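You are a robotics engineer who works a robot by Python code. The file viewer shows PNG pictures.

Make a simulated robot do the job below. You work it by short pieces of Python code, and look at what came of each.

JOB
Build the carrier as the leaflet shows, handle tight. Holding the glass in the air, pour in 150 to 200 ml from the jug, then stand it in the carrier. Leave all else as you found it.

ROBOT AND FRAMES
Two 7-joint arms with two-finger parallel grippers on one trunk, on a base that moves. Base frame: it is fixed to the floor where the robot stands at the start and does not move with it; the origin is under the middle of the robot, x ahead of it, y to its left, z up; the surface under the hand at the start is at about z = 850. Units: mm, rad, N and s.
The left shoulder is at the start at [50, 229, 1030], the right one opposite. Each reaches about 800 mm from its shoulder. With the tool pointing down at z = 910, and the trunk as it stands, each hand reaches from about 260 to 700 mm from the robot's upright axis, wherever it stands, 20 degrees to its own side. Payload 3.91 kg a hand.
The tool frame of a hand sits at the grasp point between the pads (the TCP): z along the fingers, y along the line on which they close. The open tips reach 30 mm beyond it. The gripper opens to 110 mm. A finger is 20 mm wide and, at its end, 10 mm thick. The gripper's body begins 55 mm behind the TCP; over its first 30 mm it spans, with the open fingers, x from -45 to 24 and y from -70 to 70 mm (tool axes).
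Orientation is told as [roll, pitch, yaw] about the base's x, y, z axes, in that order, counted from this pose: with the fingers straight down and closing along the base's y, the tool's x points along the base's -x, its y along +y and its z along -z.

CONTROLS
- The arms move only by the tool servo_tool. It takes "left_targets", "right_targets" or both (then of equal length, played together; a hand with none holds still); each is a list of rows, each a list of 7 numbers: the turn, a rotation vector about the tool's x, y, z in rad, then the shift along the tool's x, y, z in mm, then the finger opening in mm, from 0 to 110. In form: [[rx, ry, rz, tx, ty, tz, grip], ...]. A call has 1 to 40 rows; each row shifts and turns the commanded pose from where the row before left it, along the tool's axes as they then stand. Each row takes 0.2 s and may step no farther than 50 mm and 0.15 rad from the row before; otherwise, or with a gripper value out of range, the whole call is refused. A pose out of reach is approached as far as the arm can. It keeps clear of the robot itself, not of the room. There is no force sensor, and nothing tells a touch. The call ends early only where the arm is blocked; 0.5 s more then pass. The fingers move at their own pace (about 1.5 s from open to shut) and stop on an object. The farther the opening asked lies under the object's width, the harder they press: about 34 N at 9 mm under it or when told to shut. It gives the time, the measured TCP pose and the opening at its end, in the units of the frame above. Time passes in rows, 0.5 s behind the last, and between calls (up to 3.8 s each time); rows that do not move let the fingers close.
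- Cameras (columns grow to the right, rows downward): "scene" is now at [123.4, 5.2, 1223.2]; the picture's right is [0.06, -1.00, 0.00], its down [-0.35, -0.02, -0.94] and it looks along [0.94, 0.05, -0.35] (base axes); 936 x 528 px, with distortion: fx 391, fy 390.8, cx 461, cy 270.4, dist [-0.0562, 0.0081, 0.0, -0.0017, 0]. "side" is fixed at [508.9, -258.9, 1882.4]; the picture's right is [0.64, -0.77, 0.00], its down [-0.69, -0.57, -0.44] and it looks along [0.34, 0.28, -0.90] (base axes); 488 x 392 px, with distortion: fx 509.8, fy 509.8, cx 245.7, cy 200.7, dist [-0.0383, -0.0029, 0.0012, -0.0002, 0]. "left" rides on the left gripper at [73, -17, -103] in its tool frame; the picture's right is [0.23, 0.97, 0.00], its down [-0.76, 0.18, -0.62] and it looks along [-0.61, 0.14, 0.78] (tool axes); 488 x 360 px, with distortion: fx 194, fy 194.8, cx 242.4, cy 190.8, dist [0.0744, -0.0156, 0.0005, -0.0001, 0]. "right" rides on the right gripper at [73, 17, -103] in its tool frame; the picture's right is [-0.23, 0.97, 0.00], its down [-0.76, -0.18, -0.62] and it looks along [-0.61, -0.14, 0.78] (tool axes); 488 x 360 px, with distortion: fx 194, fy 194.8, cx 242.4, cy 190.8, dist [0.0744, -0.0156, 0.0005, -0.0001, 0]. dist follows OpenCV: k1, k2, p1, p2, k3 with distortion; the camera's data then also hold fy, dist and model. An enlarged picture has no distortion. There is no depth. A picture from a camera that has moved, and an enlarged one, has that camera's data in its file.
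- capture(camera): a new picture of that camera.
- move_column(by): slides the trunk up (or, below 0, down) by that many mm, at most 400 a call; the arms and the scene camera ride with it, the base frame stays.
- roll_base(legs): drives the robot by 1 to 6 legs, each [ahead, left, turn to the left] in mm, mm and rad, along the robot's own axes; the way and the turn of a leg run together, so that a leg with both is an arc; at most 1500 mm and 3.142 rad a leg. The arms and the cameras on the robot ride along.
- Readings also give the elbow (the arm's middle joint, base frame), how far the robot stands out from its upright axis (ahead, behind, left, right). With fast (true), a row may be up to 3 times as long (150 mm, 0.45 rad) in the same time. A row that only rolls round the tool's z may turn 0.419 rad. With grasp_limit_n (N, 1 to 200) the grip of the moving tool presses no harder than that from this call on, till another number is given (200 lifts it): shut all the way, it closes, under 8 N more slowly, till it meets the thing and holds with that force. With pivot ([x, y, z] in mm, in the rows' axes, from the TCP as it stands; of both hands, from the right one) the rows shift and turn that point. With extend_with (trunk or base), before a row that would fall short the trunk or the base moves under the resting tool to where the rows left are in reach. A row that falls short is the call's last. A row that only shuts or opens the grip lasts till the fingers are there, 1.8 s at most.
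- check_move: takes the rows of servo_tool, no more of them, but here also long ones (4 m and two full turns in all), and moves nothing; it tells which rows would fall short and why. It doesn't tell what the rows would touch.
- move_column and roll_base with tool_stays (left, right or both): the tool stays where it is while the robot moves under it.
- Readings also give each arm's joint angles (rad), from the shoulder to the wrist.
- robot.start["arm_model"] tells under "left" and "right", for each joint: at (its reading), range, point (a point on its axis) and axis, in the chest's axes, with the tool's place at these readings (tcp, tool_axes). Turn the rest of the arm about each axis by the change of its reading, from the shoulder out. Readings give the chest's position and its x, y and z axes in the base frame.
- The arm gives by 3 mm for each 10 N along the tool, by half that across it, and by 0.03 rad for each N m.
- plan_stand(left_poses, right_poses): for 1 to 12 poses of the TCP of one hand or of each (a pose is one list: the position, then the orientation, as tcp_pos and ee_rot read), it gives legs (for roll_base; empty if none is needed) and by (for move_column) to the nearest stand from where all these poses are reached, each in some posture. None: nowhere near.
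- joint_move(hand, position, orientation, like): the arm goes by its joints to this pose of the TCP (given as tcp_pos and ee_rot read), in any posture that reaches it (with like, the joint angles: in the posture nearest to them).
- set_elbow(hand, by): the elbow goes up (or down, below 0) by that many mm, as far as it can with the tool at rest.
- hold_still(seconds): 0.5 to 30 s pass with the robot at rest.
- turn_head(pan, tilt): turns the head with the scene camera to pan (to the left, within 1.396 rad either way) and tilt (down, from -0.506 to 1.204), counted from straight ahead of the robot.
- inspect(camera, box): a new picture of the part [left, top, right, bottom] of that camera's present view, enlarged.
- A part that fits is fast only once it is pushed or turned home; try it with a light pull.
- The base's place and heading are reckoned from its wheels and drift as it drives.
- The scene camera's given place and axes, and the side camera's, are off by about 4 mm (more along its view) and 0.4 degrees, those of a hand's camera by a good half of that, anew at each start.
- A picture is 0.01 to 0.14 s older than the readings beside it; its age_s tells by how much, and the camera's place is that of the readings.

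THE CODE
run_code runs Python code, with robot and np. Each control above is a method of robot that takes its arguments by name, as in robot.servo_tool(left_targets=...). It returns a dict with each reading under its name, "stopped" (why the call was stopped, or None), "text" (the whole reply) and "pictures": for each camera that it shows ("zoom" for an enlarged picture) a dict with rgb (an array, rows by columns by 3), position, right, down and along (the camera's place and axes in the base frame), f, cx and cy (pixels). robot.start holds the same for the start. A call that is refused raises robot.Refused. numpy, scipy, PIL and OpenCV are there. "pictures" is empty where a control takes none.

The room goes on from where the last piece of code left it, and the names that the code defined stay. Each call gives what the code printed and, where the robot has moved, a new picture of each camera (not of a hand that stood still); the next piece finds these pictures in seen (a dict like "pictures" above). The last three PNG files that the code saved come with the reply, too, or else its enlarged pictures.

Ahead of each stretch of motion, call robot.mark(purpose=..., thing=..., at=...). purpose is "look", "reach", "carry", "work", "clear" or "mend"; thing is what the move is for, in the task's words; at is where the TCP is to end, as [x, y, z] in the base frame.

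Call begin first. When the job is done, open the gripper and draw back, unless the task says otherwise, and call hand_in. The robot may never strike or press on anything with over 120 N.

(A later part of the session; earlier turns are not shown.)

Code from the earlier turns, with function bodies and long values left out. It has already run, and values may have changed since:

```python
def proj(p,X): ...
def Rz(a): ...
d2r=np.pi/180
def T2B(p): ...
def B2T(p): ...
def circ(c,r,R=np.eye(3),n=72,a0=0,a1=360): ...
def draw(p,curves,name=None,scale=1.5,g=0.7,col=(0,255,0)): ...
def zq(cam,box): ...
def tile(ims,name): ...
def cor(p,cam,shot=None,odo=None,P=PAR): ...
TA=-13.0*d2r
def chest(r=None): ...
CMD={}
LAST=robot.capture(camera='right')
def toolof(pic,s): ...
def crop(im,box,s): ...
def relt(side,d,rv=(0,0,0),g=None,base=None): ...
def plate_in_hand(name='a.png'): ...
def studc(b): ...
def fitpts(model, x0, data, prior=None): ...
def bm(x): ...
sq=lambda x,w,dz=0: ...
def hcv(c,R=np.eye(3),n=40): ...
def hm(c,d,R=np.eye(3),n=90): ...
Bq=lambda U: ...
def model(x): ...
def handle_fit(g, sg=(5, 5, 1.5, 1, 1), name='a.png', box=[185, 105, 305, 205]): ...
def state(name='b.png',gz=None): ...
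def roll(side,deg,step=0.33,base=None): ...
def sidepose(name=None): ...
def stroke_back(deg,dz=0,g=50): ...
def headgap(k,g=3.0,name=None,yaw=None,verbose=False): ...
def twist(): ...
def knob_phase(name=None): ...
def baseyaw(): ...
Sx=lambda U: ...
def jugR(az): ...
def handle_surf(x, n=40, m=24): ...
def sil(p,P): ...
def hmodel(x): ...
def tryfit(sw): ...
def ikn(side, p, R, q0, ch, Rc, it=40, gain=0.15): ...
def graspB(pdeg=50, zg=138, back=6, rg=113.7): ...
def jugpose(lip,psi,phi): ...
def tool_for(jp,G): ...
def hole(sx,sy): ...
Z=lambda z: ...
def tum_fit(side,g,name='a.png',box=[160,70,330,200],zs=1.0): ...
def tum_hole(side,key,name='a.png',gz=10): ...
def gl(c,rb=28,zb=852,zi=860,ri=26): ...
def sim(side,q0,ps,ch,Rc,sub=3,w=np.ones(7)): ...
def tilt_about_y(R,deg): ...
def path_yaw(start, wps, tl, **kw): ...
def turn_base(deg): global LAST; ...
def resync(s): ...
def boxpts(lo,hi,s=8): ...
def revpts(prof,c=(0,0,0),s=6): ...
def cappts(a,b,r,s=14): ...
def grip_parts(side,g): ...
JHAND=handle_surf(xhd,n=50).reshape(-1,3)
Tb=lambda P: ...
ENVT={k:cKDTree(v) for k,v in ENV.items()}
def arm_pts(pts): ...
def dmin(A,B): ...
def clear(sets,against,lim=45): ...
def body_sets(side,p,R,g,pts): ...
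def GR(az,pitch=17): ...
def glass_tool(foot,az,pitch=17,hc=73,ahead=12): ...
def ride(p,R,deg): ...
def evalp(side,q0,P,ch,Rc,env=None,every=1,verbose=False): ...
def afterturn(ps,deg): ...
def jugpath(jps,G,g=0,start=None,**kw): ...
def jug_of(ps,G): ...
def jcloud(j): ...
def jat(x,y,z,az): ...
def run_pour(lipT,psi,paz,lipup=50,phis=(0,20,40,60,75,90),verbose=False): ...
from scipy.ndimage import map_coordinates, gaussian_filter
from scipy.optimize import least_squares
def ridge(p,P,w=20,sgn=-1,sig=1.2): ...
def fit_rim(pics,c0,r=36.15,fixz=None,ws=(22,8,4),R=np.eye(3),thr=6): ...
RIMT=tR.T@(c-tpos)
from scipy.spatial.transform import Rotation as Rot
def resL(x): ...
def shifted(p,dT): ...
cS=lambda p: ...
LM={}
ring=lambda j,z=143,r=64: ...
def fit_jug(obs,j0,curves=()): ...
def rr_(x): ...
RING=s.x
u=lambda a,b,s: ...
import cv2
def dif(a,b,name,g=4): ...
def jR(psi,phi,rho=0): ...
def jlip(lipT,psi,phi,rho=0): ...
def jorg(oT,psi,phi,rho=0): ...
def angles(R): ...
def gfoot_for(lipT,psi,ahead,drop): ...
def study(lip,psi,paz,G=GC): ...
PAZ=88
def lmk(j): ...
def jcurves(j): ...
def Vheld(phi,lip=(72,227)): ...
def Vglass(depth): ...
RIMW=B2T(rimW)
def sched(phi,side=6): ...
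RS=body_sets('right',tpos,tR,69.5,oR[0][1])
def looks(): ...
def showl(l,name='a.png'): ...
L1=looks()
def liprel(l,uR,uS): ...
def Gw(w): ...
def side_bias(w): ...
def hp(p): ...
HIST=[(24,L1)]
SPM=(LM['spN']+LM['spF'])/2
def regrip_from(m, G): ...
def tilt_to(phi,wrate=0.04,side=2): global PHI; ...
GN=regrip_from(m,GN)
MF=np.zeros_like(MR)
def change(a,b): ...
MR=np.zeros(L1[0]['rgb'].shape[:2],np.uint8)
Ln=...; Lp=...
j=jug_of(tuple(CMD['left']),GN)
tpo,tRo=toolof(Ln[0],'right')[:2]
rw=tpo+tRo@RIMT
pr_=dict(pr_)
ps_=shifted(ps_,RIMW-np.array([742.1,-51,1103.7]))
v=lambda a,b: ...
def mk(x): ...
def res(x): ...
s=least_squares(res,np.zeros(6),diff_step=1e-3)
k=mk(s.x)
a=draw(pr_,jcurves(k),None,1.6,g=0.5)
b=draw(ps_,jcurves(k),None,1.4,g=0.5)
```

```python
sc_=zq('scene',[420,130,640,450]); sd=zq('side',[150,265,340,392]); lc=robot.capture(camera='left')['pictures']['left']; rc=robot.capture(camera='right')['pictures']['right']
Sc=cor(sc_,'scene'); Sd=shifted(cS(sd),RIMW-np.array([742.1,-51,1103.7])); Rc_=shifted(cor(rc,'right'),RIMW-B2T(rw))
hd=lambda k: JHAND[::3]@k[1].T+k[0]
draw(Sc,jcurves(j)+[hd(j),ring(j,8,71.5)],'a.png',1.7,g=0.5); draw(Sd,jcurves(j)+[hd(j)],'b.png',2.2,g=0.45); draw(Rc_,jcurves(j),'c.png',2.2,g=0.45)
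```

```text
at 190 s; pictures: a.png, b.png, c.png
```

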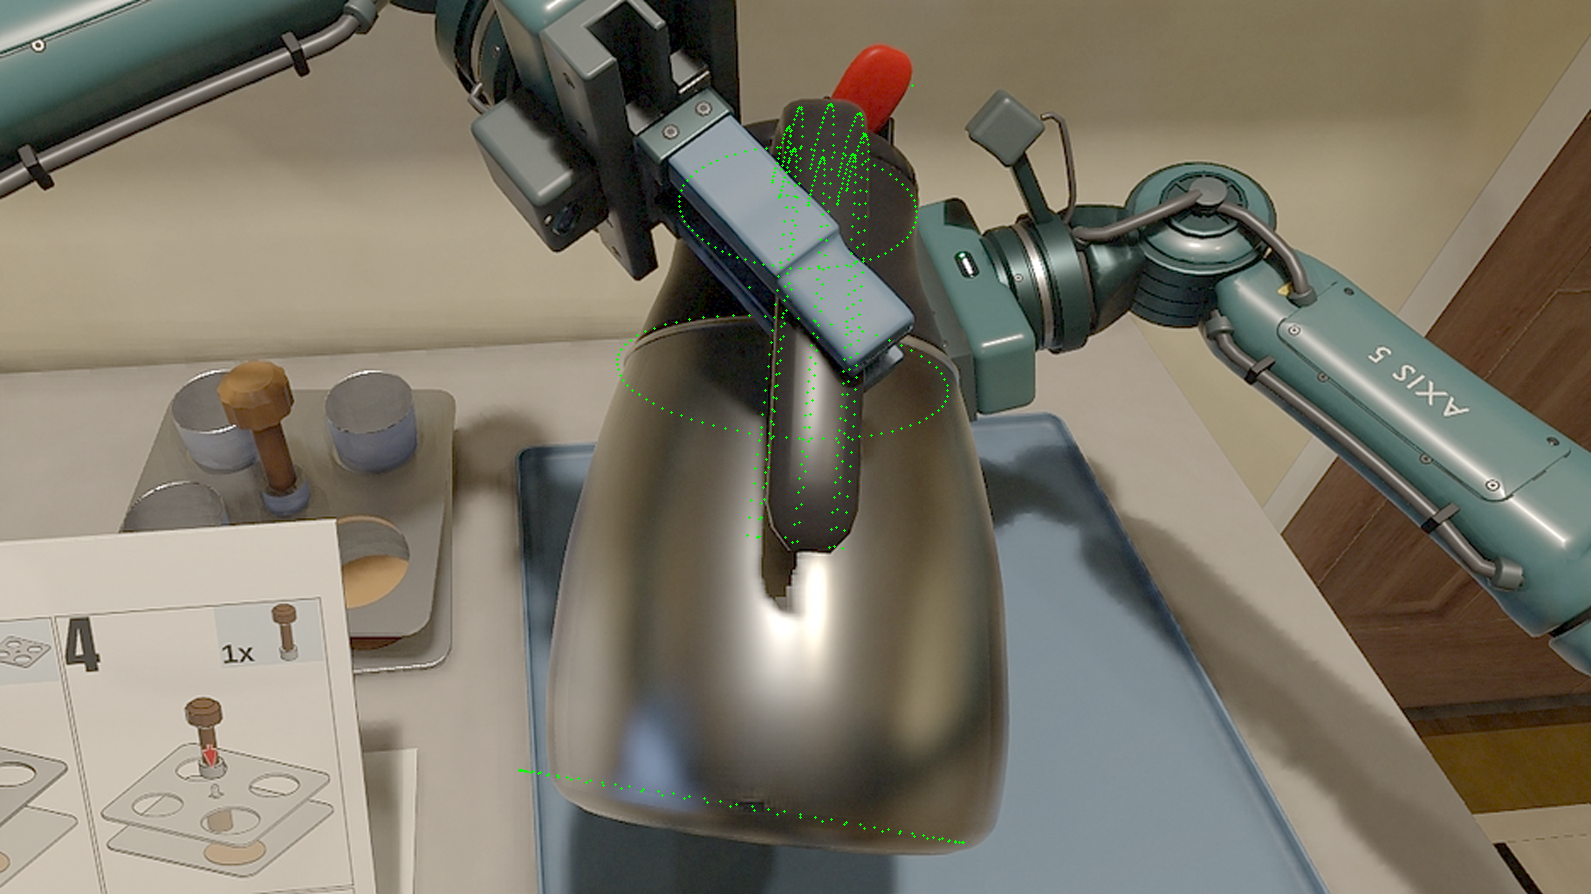

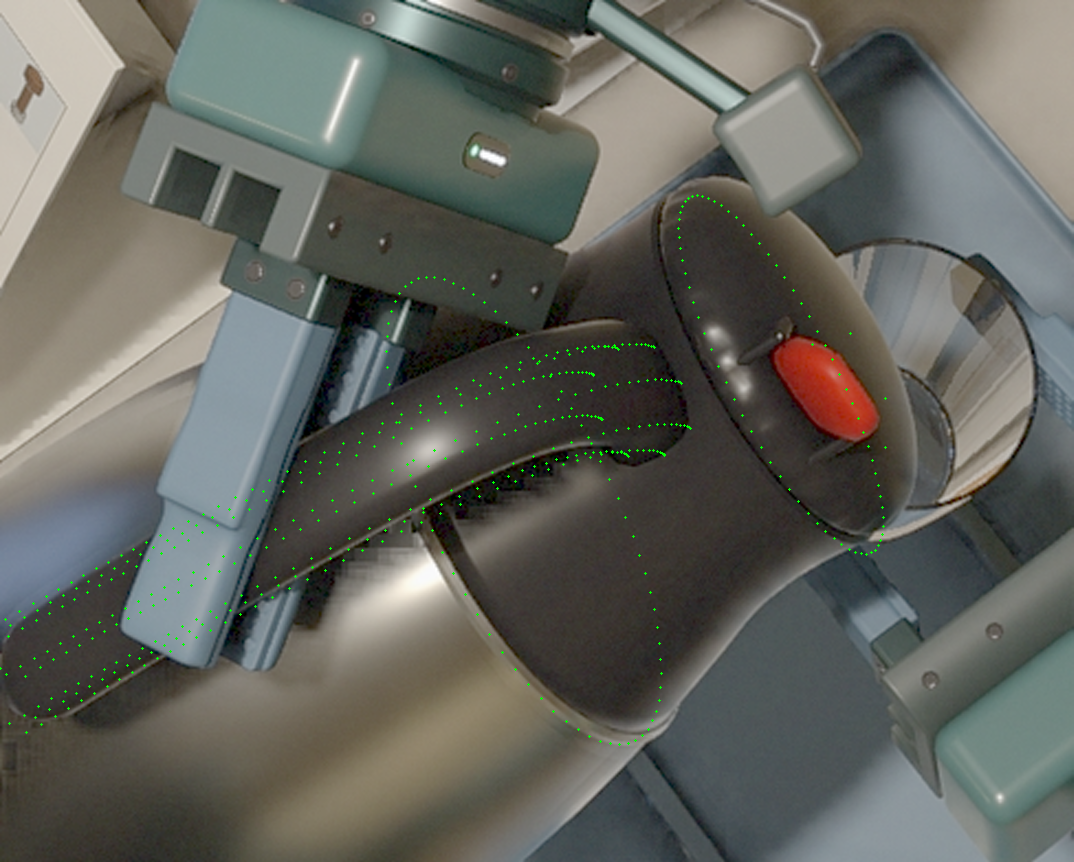

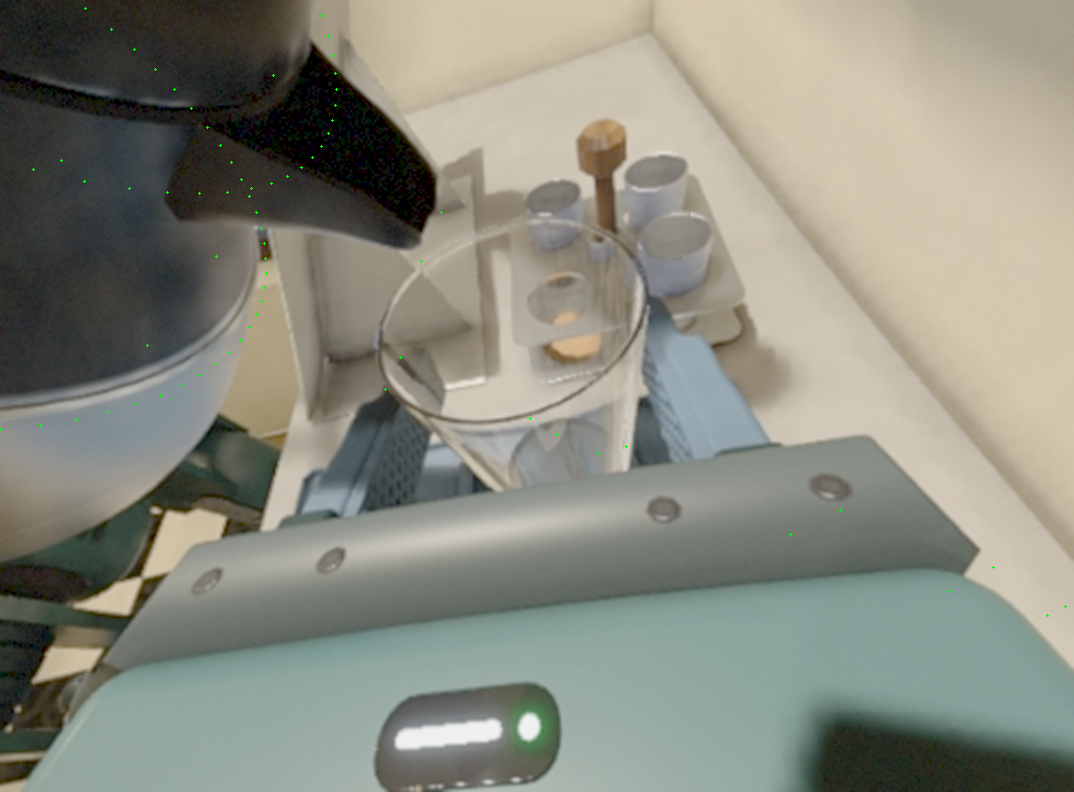

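```python
def dcurve(p,P,q):
    c=proj(p,P); ok=np.isfinite(c).all(1); a,b=c[:-1],c[1:]; d=b-a; t=np.clip(((q-a)*d).sum(1)/np.maximum((d*d).sum(1),1e-9),0,1)
    return np.linalg.norm(a+t[:,None]*d-q,axis=1).min()
def rg(k,z,r): return circ(k[0]+k[1]@np.array([0,0,z]),r,k[1],n=181)
Rz_=pr_
def res(x):
    k=mk(x[:6]); o=[proj(Rz_,(k[0]+k[1]@LM['spN'])[None])[0]-u(369,190,1.8),proj(Rz_,(k[0]+k[1]@LM['spF'])[None])[0]-u(345,268,1.8)]
    o=[a*.4 for a in o]
    o.append([dcurve(Sd,rg(k,x[6],x[7]),u(a,b,2.2)) for a,b in [(662,215),(668,290),(710,385),(780,480),(850,537)]])
    o.append([dcurve(Sd,rg(k,*RING),u(a,b,2.2)) for a,b in [(428,520),(480,610),(560,695),(640,738),(672,715)]])
    o.append([dcurve(Sc,rg(k,*RING),u(a,b,1.7))*.7 for a,b in [(626,360),(670,328),(740,316),(920,345),(956,378)]])
    o.append([dcurve(Rc_,rg(k,*RING),u(a,b,2.2))*1.5 for a,b in [(0,402),(100,385),(200,340),(250,270)]])
    hb=proj(Sc,(k[0]+k[1]@np.array([-111,0,74]))[None])[0]; o.append([(hb[0]-812/1.7)*.4])
    bb=proj(Sc,rg(k,35,74.8))[:,0]; o.append([(bb.min()-549/1.7)*.5,(bb.max()-1007/1.7)*.5])
    o.append(x[3:6]*.2); o.append([(x[6]-230)*.5,(x[7]-47.5)]); return np.concatenate(o)
s=least_squares(res,np.r_[np.zeros(6),230,47.5],loss='soft_l1'); k=mk(s.x[:6]); print(s.x.round(1),s.fun.round(1))
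print('spout rel rim',(B2T(k[0]+k[1]@SPM)-RIMW).round(1),angles(k[1]).round(1),'axis tilt',np.degrees(np.arccos(k[1][2,2])).round(1),'axis az',np.degrees(np.arctan2(*B2T(k[1][:,2])[[1,0]])).round(1),'y-axis dip',np.degrees(np.arcsin(k[1][2,1])).round(1))
```

```text
[ -3.2  -0.3   2.4  -0.9   1.5   4.5 226.5  46.8] [-1.5 -1.7 -2.9 -5.8  4.9  0.   1.5  0.1  0.   0.1  0.3  2.   0.   1.   2.9  3.7  3.9  4.7  1.3  5.8  5.6  5.   0.4 -0.7 -0.6  0.4 -0.2  0.3  0.9 -1.8 -0.7]
spout rel rim [-10.1   5.5  28.7] [-15.4  63.5  -3.9] axis tilt 63.6 axis az -11.0 y-axis dip -1.8
at 190 s; pictures: none, as the robot has not moved
```

```python
DL=np.array([-1.5,-2,-4.])
Lp=Ln
for f in (66.7,68.9,71.2,73.6,76.1,78.7):
    tilt_to(f,wrate=0.03); Ln=looks(); c=change(Lp,Ln); print(' change',c); Lp=Ln
    if c[0]>0.09 or c[1]>0.012: break
showl(Ln)
```

```text
phi 66.7 rows 3 t 191.2 grip 13.8 -> 13.8 None
 change (0.157, 0.006)
at 191 s; pictures: scene, left, side, a.png
```

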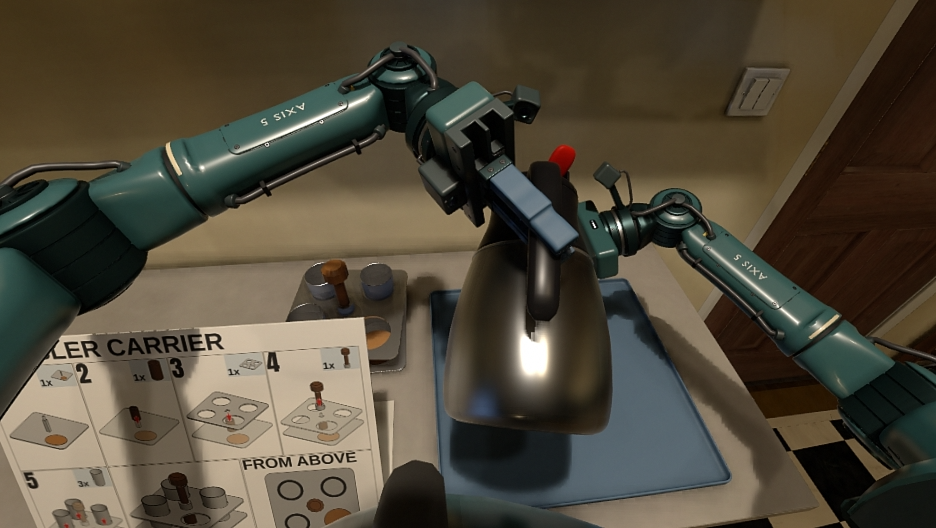

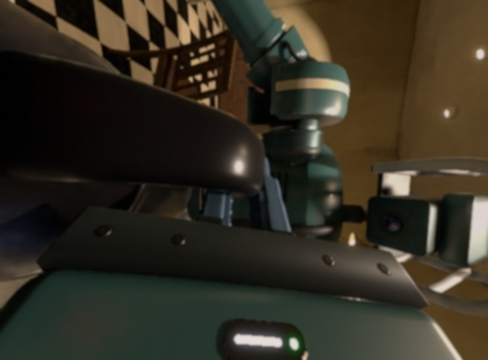

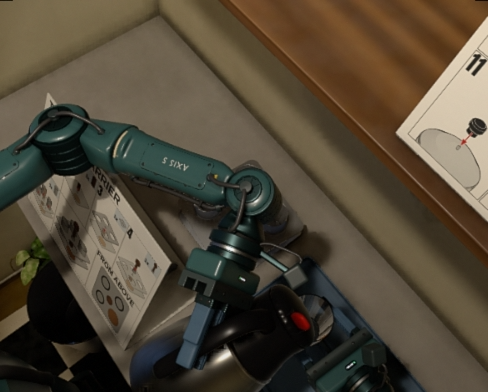

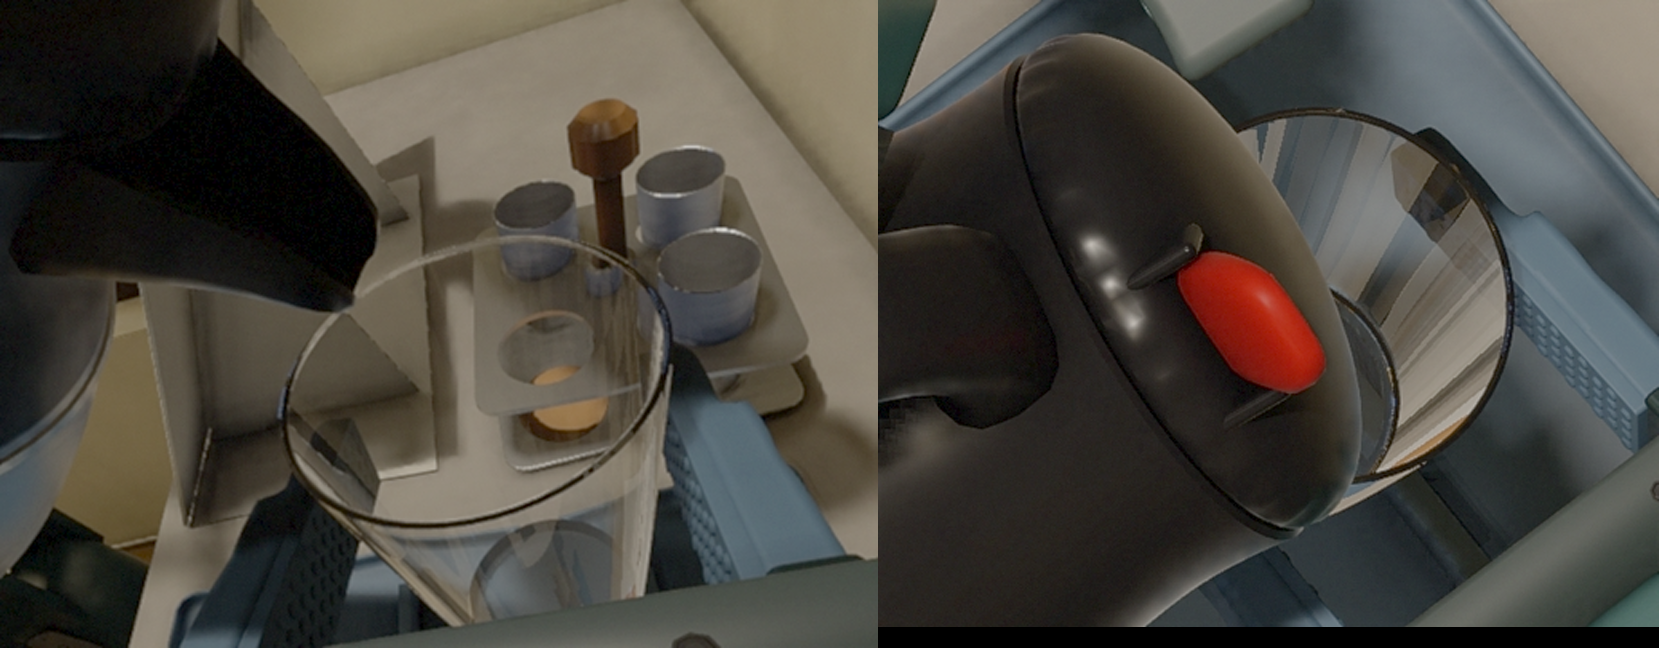

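```python
MR=np.zeros(L1[0]['rgb'].shape[:2],np.uint8); cv2.fillPoly(MR,[(np.array([[335,355],[385,320],[425,310],[440,400],[440,470],[390,450]])/1.8).astype(np.int32)],1)
Lp=Ln
for f in (68.9,71.2,73.6,76.1,78.7):
    tilt_to(f,wrate=0.03); Ln=looks(); c=change(Lp,Ln); print(' change',c); Lp=Ln
    if c[0]>0.09 or c[1]>0.012: break
showl(Ln)
```

```text
phi 68.9 rows 3 t 192.2 grip 13.8 -> 13.8 None
 change (0.025, 0.008)
phi 71.2 rows 3 t 193.3 grip 13.8 -> 13.8 None
 change (0.031, 0.006)
phi 73.6 rows 3 t 194.3 grip 13.8 -> 13.8 None
 change (0.038, 0.004)
phi 76.1 rows 3 t 195.1 grip 13.8 -> 13.8 None
 change (0.039, 0.002)
phi 78.7 rows 4 t 197.0 grip 13.8 -> 13.8 None
 change (0.031, 0.002)
at 197 s; pictures: scene, left, side, a.png
```

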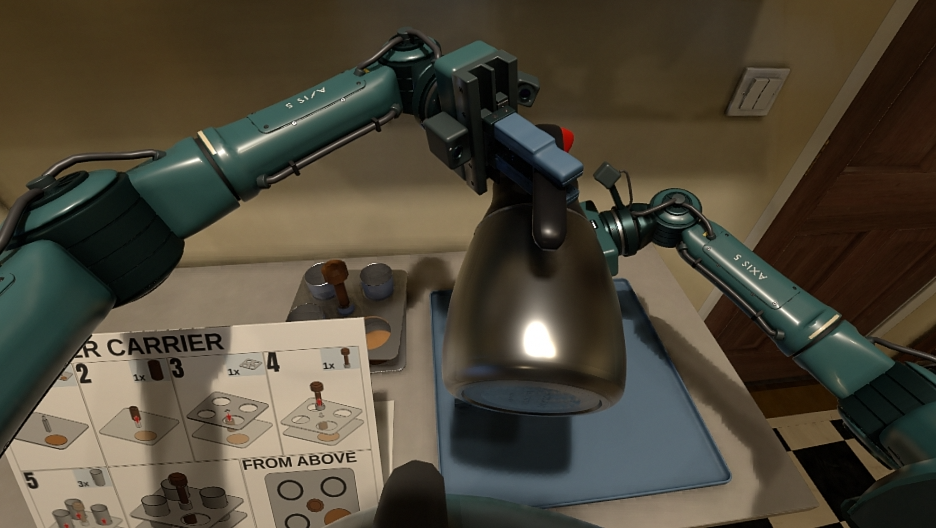

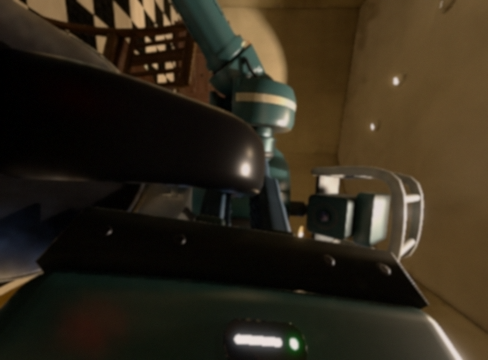

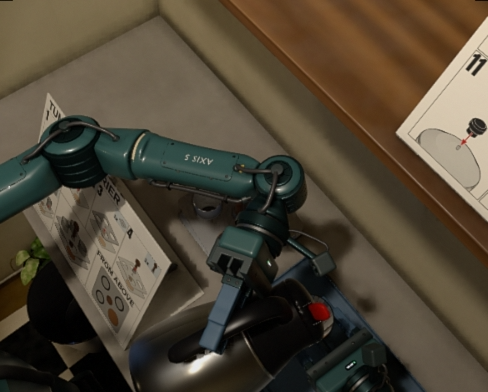

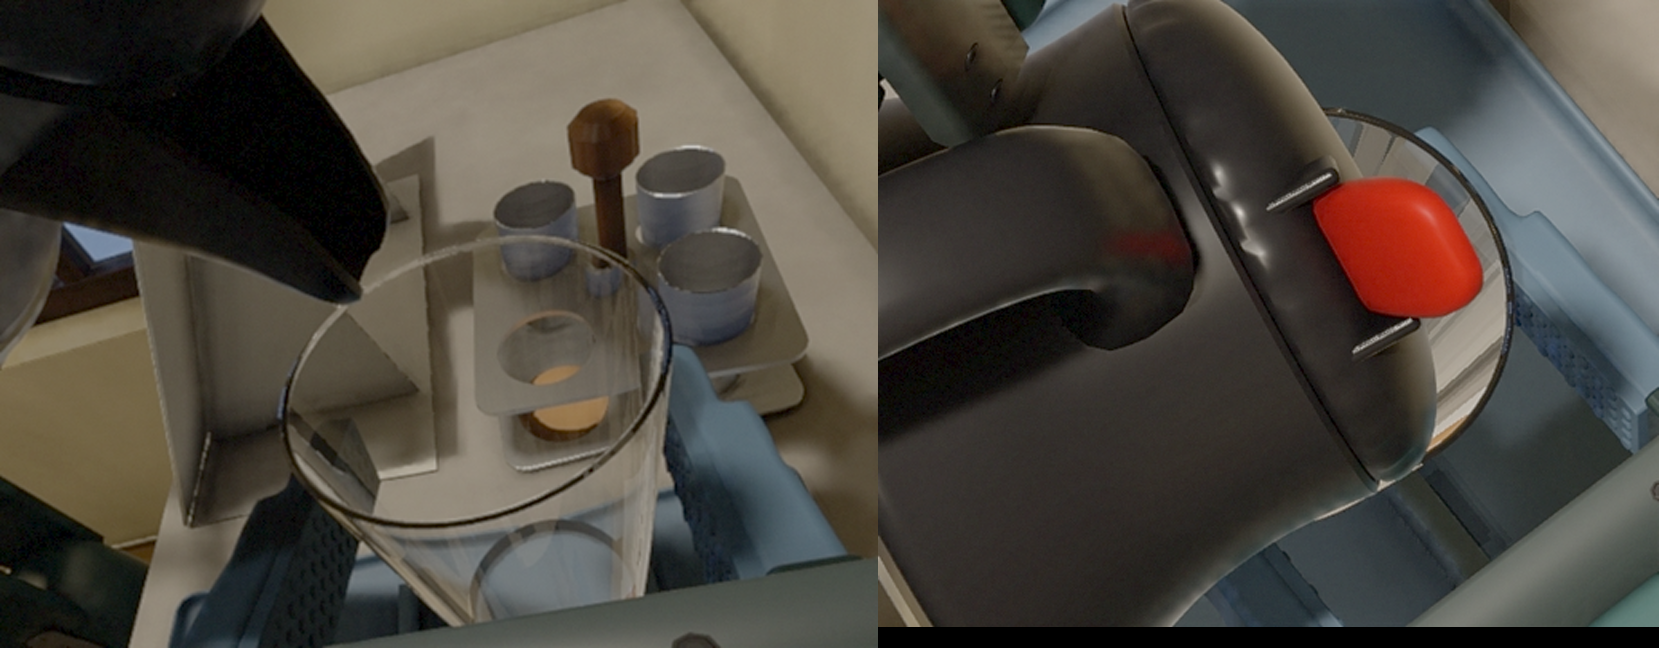

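```python
print([(f,round(Vheld(f,(43,215)))) for f in range(70,115,5)])
print(LAST['left_joint angles'],B2T(CMD['left'][0]))
def study2(dT,dpsi):
    q=LAST['left_joint angles']; cur=tuple(CMD['left']); out=[]
    for f in (82,86,90,95,100,105,110):
        j=sched(f,2); j=(j[0]+T2B(DL),j[1]); fr=min(1,(f-78.7)/11); c=T2B(RIMW); Rr=Rz(dpsi*fr*d2r); j=(c+Rr@(j[0]-c)+T2B(dT)*fr,Rr@j[1])
        P=jugpath([j],GN,0,cur,w=0.05); r,oo=evalp('left',q,P,*chest(),ENVT,every=5); q=oo[-1][0]; cur=P[-1]
        LS=body_sets('left',cur[0],cur[1],14,oo[-1][1]); LS['jug']=jcloud(j); RS2={k:v+T2B(dT)*fr for k,v in RS.items()}
        print(f,r['q'],r['err'],B2T(cur[0]).round(),r['worst'],clear(LS,RS2),clear(LS,{'shelf':ENVT['shelf']},100))
study2(np.zeros(3),0); print(); study2(np.array([-20,0,-30.]),12)
```

```text
[(70, 1302), (75, 1026), (80, 763), (85, 521), (90, 304), (95, 126), (100, 21), (105, 1), (110, 2)]
[1.478, 0.063, -1.321, 1.105, -0.271, 1.651, -0.042] [ 611.01  -17.83 1285.72]
82 [ 1.48  0.02 -1.32  1.02 -0.23  1.69 -0.01] 0.0 [ 621.  -20. 1292.] {} {'jug-rF': 29, 'jug-rB': 38, 'jug-glass': 16, 'jug-cam': 42} {}
86 [ 1.48 -0.02 -1.31  0.92 -0.19  1.74  0.03] 0.0 [ 633.  -22. 1300.] {} {'jug-rF': 30, 'jug-rB': 34, 'jug-glass': 17, 'jug-cam': 38} {}
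90 [ 1.49 -0.07 -1.3   0.81 -0.15  1.79  0.08] 0.0 [ 645.  -25. 1306.] {} {'jug-rF': 31, 'jug-rB': 31, 'jug-glass': 18, 'jug-cam': 35} {}
95 [ 1.49 -0.14 -1.29  0.65 -0.11  1.86  0.14] 0.1 [ 661.  -28. 1313.] {} {'jug-rF': 33, 'jug-rB': 28, 'jug-glass': 20, 'jug-cam': 32} {}
100 [ 1.51 -0.24 -1.28  0.42 -0.06  1.97  0.2 ] 0.1 [ 678.  -32. 1318.] {} {'jug-rF': 34, 'jug-rB': 25, 'jug-glass': 21, 'jug-cam': 30} {}
105 [ 1.51 -0.28 -1.29  0.33 -0.    1.98  0.27] 7.7 [ 695.  -35. 1322.] {} {'jug-rF': 34, 'jug-rB': 23, 'jug-glass': 22, 'jug-cam': 28} {}
110 [ 1.5  -0.3  -1.23  0.27 -0.    1.98  0.35] 16.1 [ 713.  -39. 1325.] {} {'jug-rF': 35, 'jug-rB': 22, 'jug-glass': 23, 'jug-cam': 26} {}

82 [ 1.45  0.06 -1.33  1.12 -0.25  1.57 -0.01] 0.0 [ 613.  -28. 1283.] {} {'jug-rF': 28, 'jug-rB': 35, 'jug-glass': 16, 'jug-cam': 39} {}
86 [ 1.42  0.08 -1.33  1.15 -0.23  1.47  0.02] 0.0 [ 616.  -38. 1280.] {} {'jug-rF': 29, 'jug-rB': 29, 'jug-glass': 17, 'jug-cam': 34} {}
90 [ 1.39  0.09 -1.33  1.18 -0.21  1.39  0.05] 0.0 [ 622.  -46. 1276.] {} {'jug-rF': 29, 'jug-rB': 25, 'jug-glass': 18, 'jug-cam': 29} {}
95 [ 1.39  0.06 -1.32  1.08 -0.16  1.44  0.09] 0.0 [ 638.  -46. 1283.] {} {'jug-rF': 31, 'jug-rB': 23, 'jug-glass': 20, 'jug-cam': 28} {}
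100 [ 1.38  0.02 -1.3   0.98 -0.12  1.48  0.13] 0.0 [ 656.  -46. 1288.] {} {'jug-rF': 32, 'jug-rB': 23, 'jug-glass': 21, 'jug-cam': 27} {}
105 [ 1.38 -0.02 -1.29  0.87 -0.07  1.53  0.18] 0.0 [ 673.  -45. 1292.] {} {'jug-rF': 34, 'jug-rB': 23, 'jug-glass': 22, 'jug-cam': 27} {}
110 [ 1.37 -0.07 -1.28  0.75 -0.03  1.59  0.23] 0.0 [ 691.  -45. 1295.] {} {'jug-rF': 35, 'jug-rB': 23, 'jug-glass': 23, 'jug-cam': 28} {}
at 197 s; pictures: none, as the robot has not moved
```

```python
Lp=Ln
for f in (81.2,83.7,86.2,88.7,91.2):
    tilt_to(f,wrate=0.03); Ln=looks(); c=change(Lp,Ln); print(' change',c); Lp=Ln
    if c[0]>0.08 or c[1]>0.012 or abs(LAST['left_grip_width']-13.8)>0.5: break
showl(Ln)
```

```text
phi 81.2 rows 3 t 197.9 grip 13.8 -> 13.8 None
 change (0.025, 0.0)
phi 83.7 rows 3 t 198.9 grip 13.8 -> 13.8 None
 change (0.054, 0.001)
phi 86.2 rows 3 t 200.0 grip 13.8 -> 13.7 None
 change (0.314, 0.016)
at 201 s; pictures: scene, left, side, a.png
```

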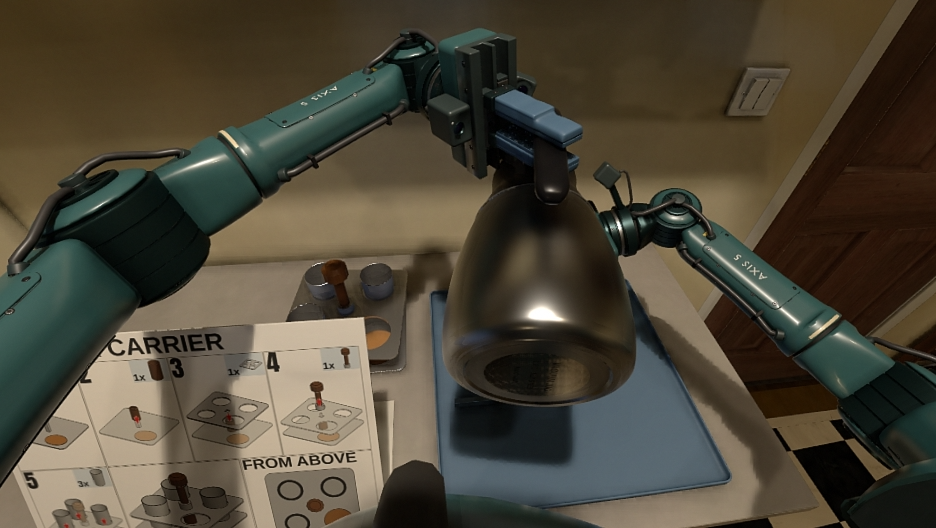

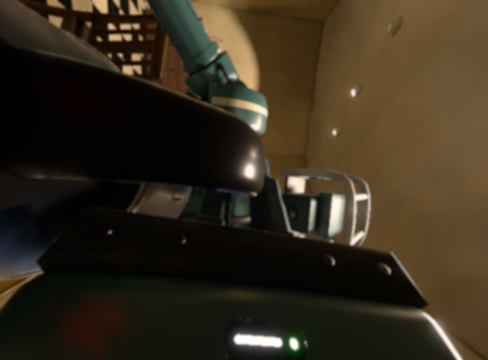

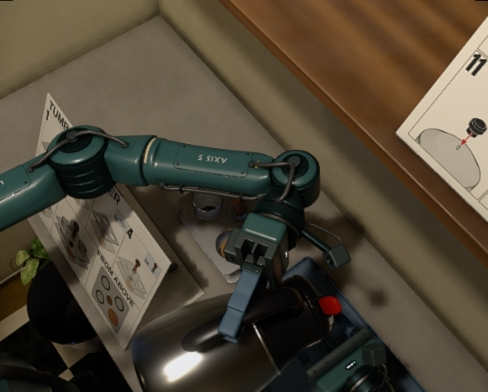

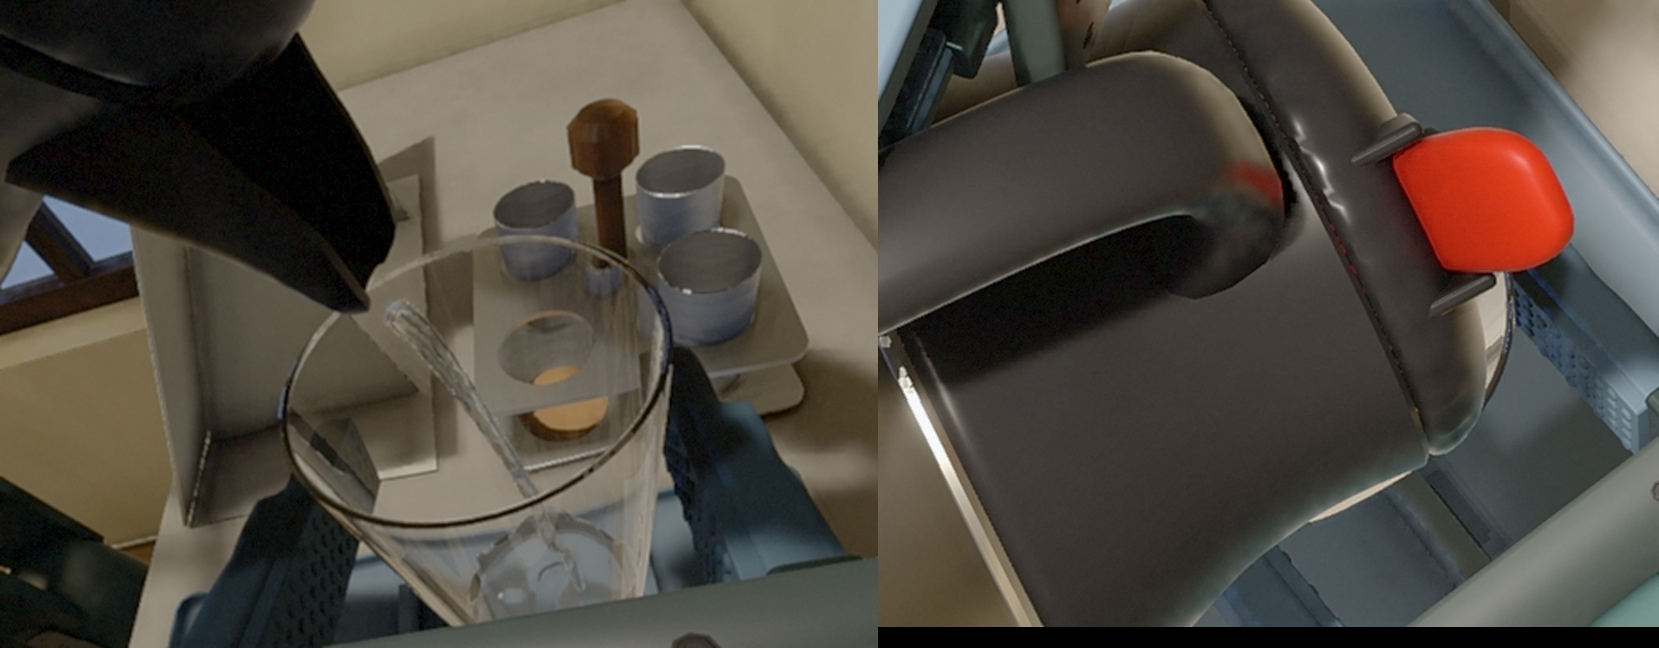

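```python
BOXG=[160,85,310,228]
from scipy.optimize import brentq
def depth_of(V): return brentq(lambda d:Vglass(d)-V,0,93.2)
def lring(p,d,a0=0,a1=360,n=40,dr=0):
    tpo,tRo=toolof(p,'right')[:2]; return circ(tpo+tRo@RIMT-Z(d),35.1-d*0.0998+dr,n=n,a0=a0,a1=a1)
def gview(name='a.png',vols=(50,100,150,200)):
    p=zq('right',BOXG); pc=cor(p,'right')
    a=draw(pc,[],None,1.8,g=0.65); b=draw(pc,[lring(p,depth_of(V)) for V in vols],None,1.8,g=0.65); tile([a,b],name); return p
GV=[gview()]
```

```text
at 204 s; pictures: a.png
```

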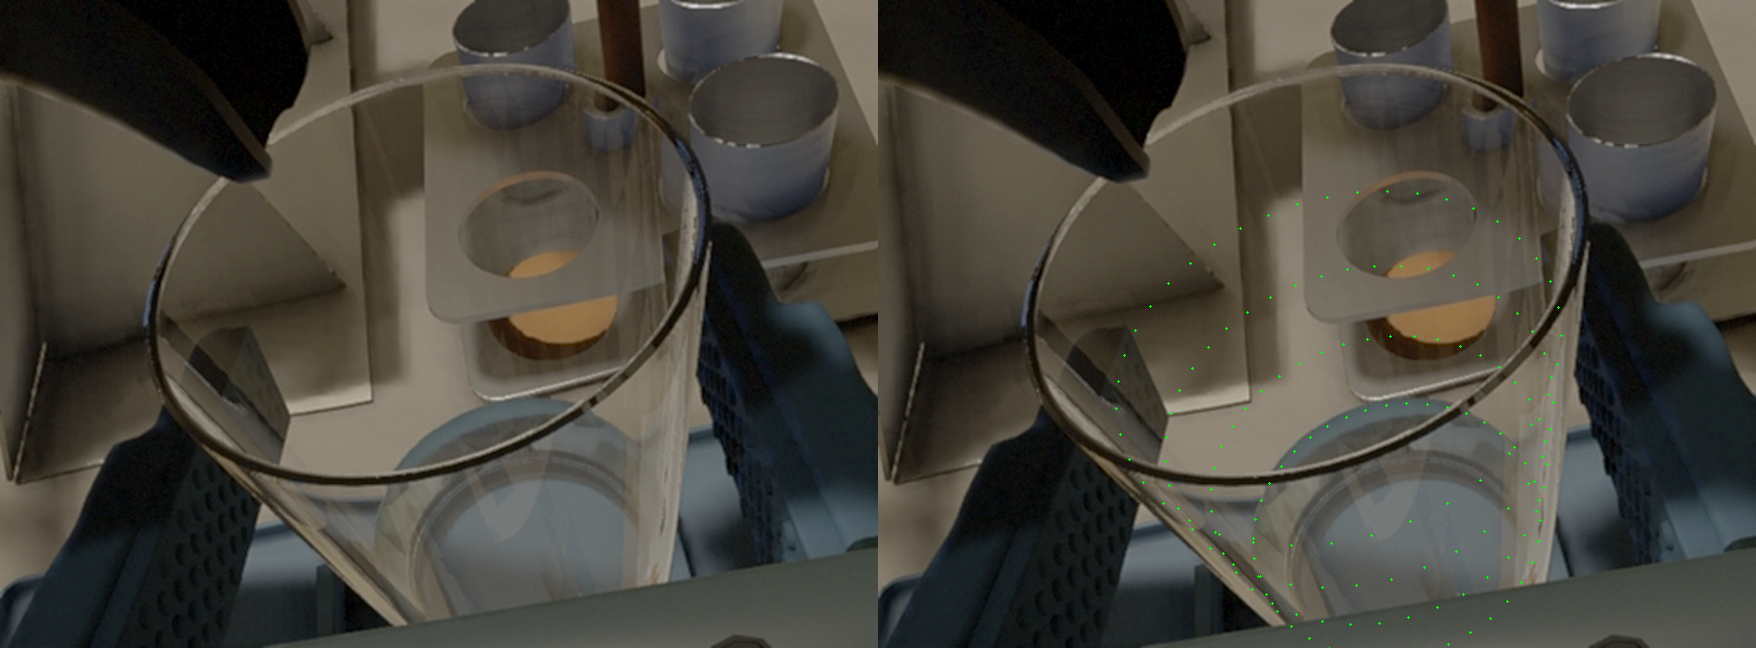

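```python
tilt_to(87.9,wrate=0.02)
GV.append(gview('a.png'))
```

```text
phi 87.9 rows 3 t 204.9 grip 13.7 -> 13.7 None
at 205 s; pictures: scene, left, side, a.png
```

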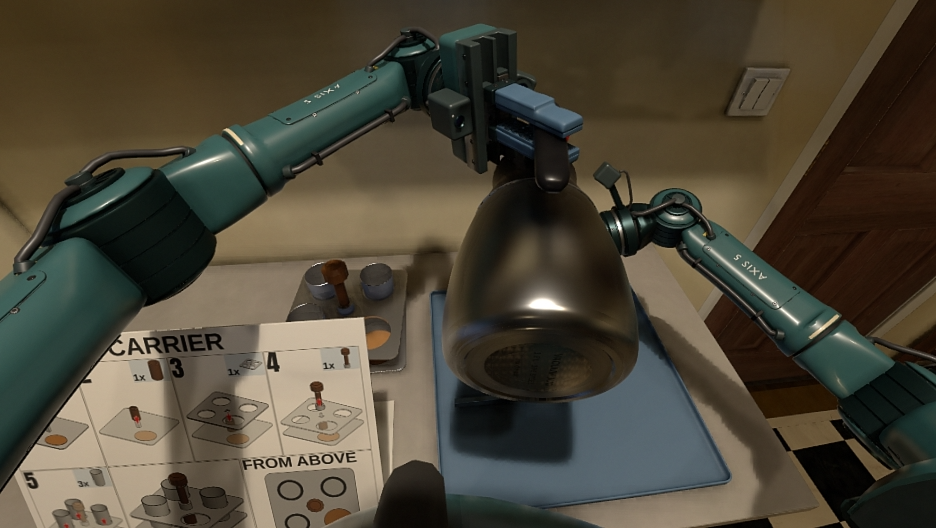

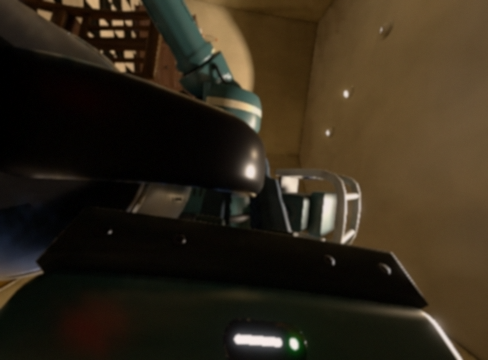

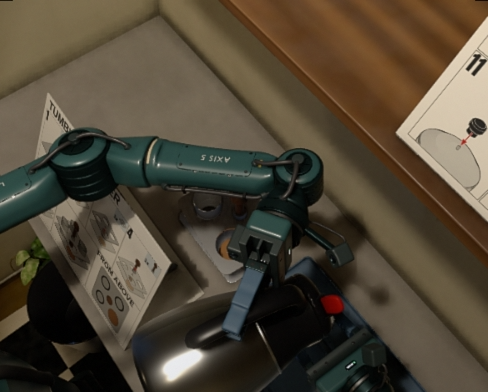

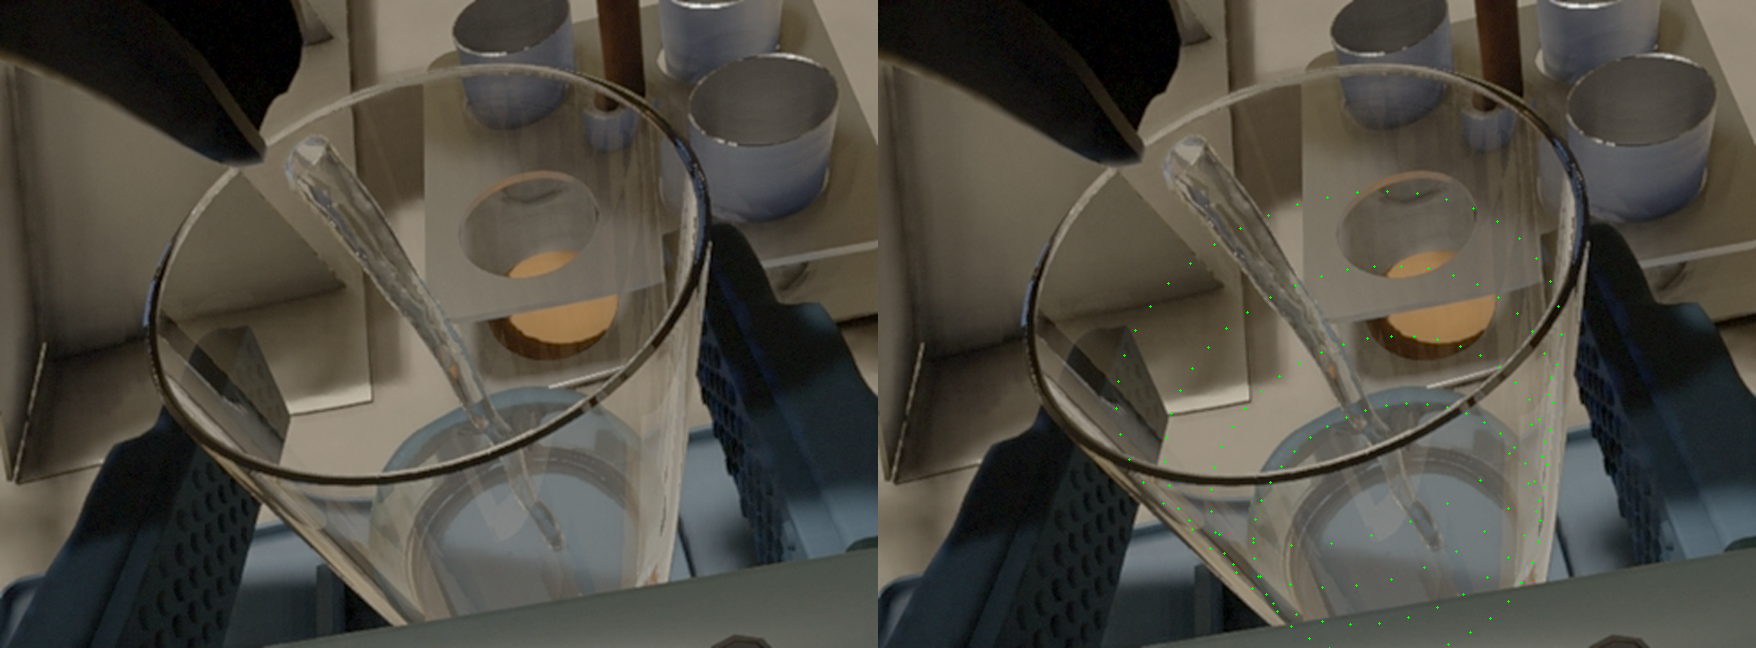

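```python
GV.append(gview('a.png',vols=(100,125,150,200)))
```

```text
at 209 s; pictures: a.png
```

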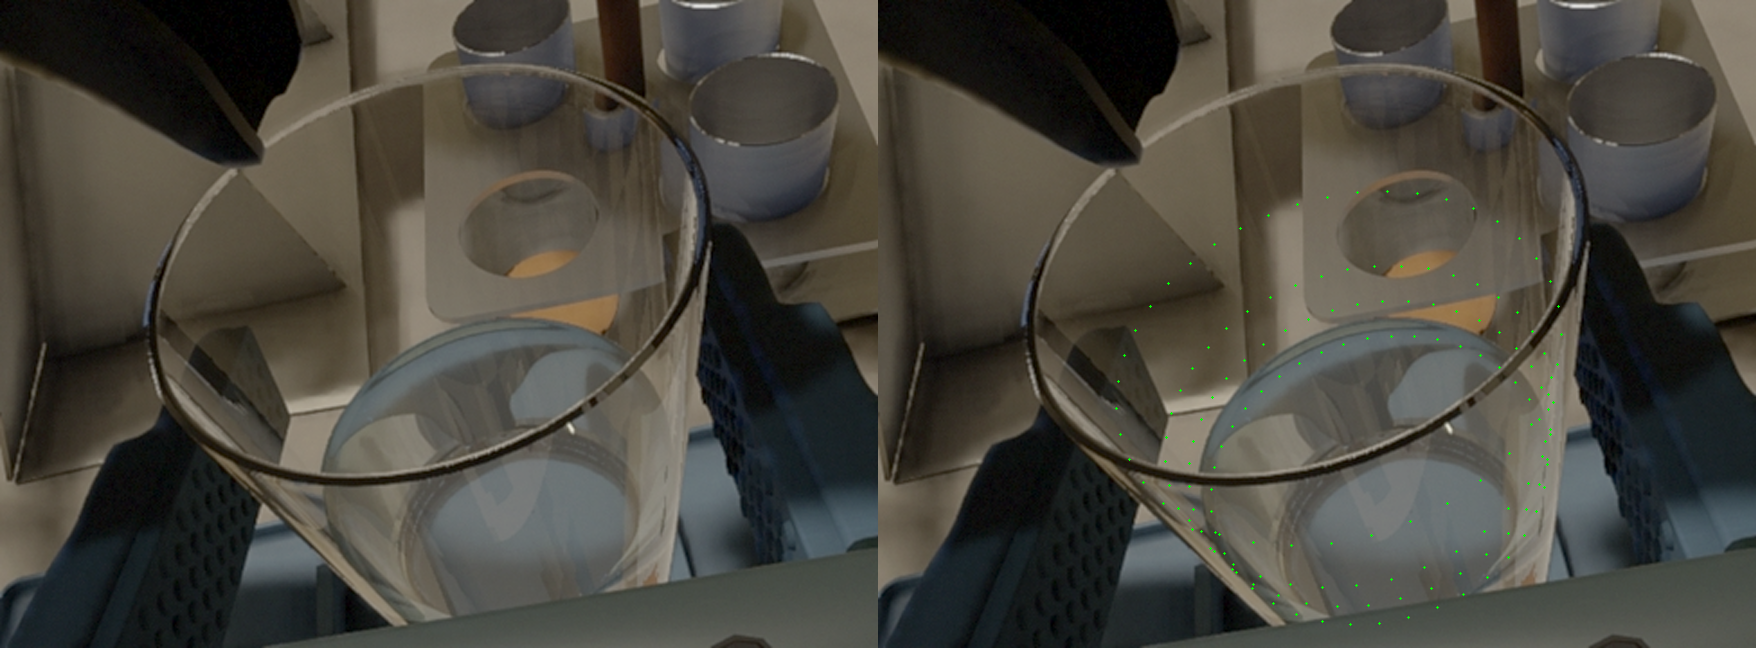

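```python
tilt_to(89.7,wrate=0.02)
r=robot.hold_still(seconds=1.5)
GV.append(gview('a.png',vols=(150,175,200)))
```

```text
phi 89.7 rows 4 t 210.0 grip 13.7 -> 13.7 None
at 212 s; pictures: scene, left, side, a.png
```

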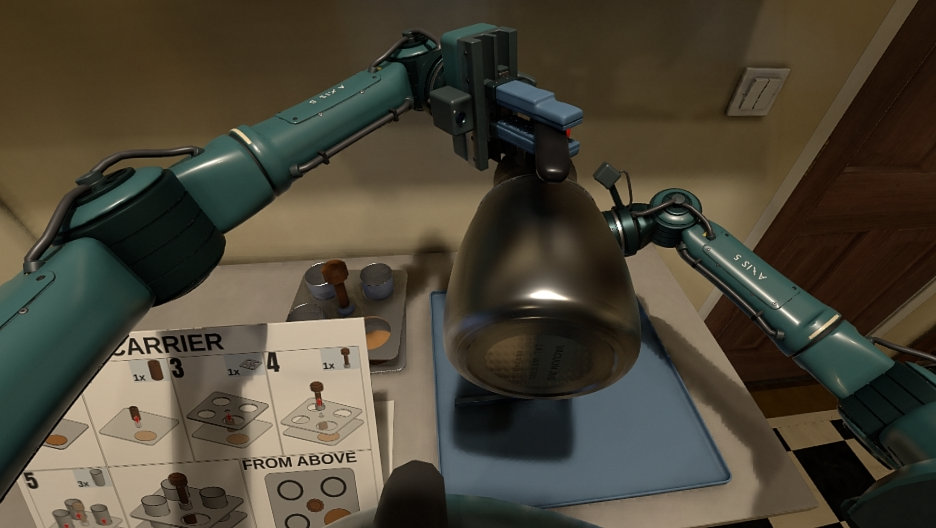

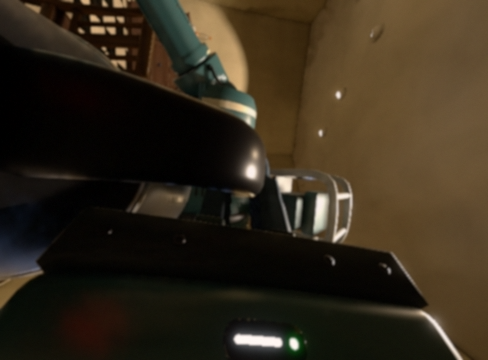

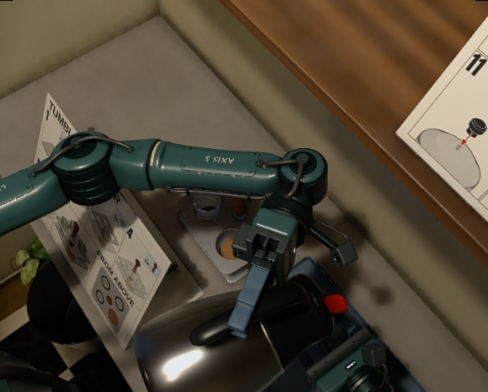

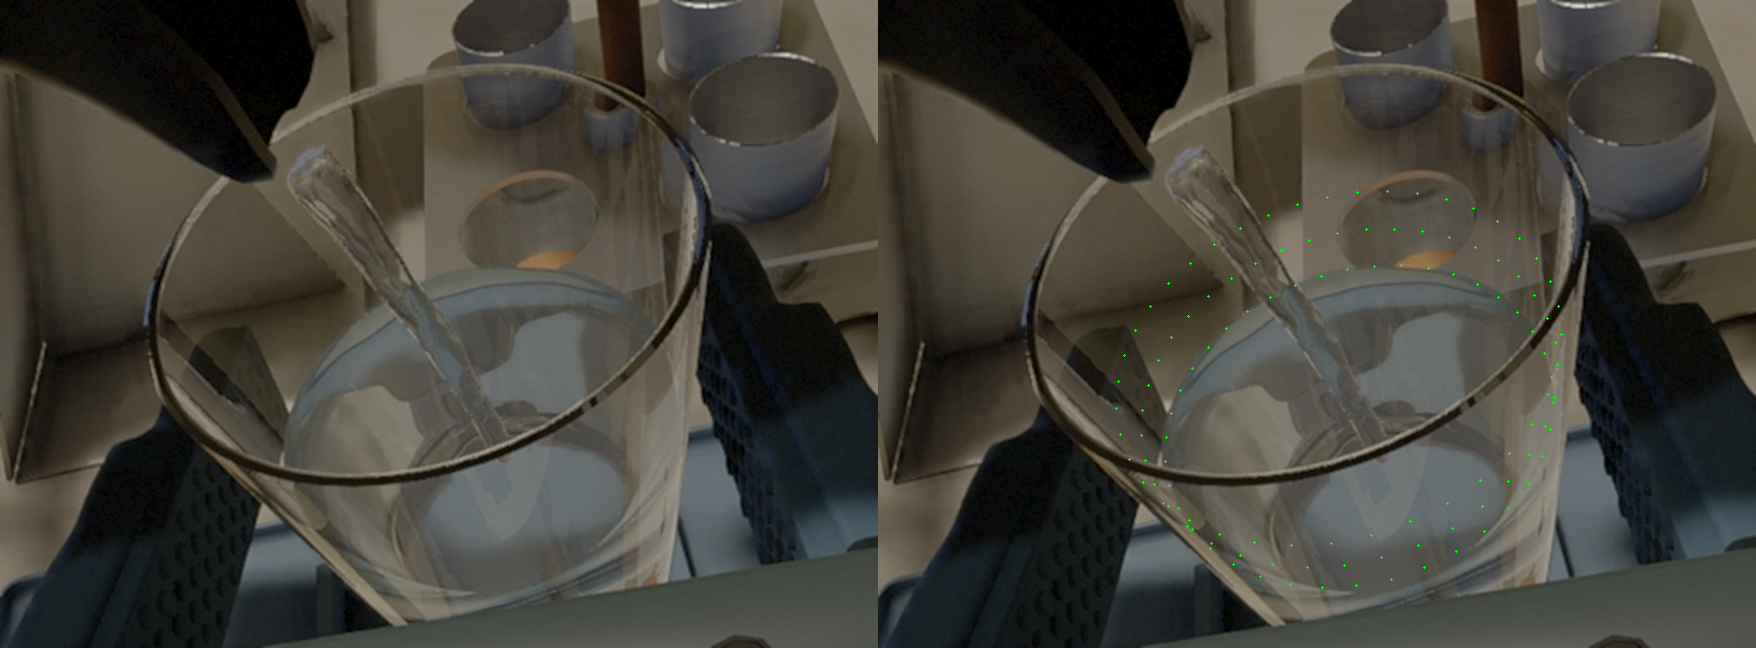

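```python
def level(p,ref=GV[0]):
    pc=cor(p,'right'); A=p['rgb'].astype(float); B=ref['rgb'].astype(float); A*=B[:60].mean()/A[:60].mean()
    D=gaussian_filter(np.abs(A-B).sum(2),1.0); Vs=np.arange(90,240,2.); sc=[]
    for V in Vs:
        uv=proj(pc,lring(p,depth_of(V),a0=TA/d2r+PAZ-35,a1=TA/d2r+PAZ+50,n=60)); sc.append(np.median(map_coordinates(D,[uv[:,1],uv[:,0]],order=1)))
    sc=np.array(sc); thr=0.5*(sc[-8:].mean()+np.percentile(sc[:25],30)); i=np.where(sc>thr)[0].max(); return Vs[i]+1
p=gview('a.png',vols=(150,175,200)); GV.append(p); V=level(p); print('level',V)
if V>=166:
    tilt_to(84,wrate=0.05)
    GV.append(gview('b.png',vols=(150,175,200))); print(level(GV[-1]))
print([level(g) for g in GV[2:4]])
```

```text
level 175.0
phi 84 rows 4 t 215.5 grip 13.7 -> 13.7 None
177.0
[np.float64(151.0), np.float64(151.0)]
at 215 s; pictures: scene, left, side, a.png, b.png
```

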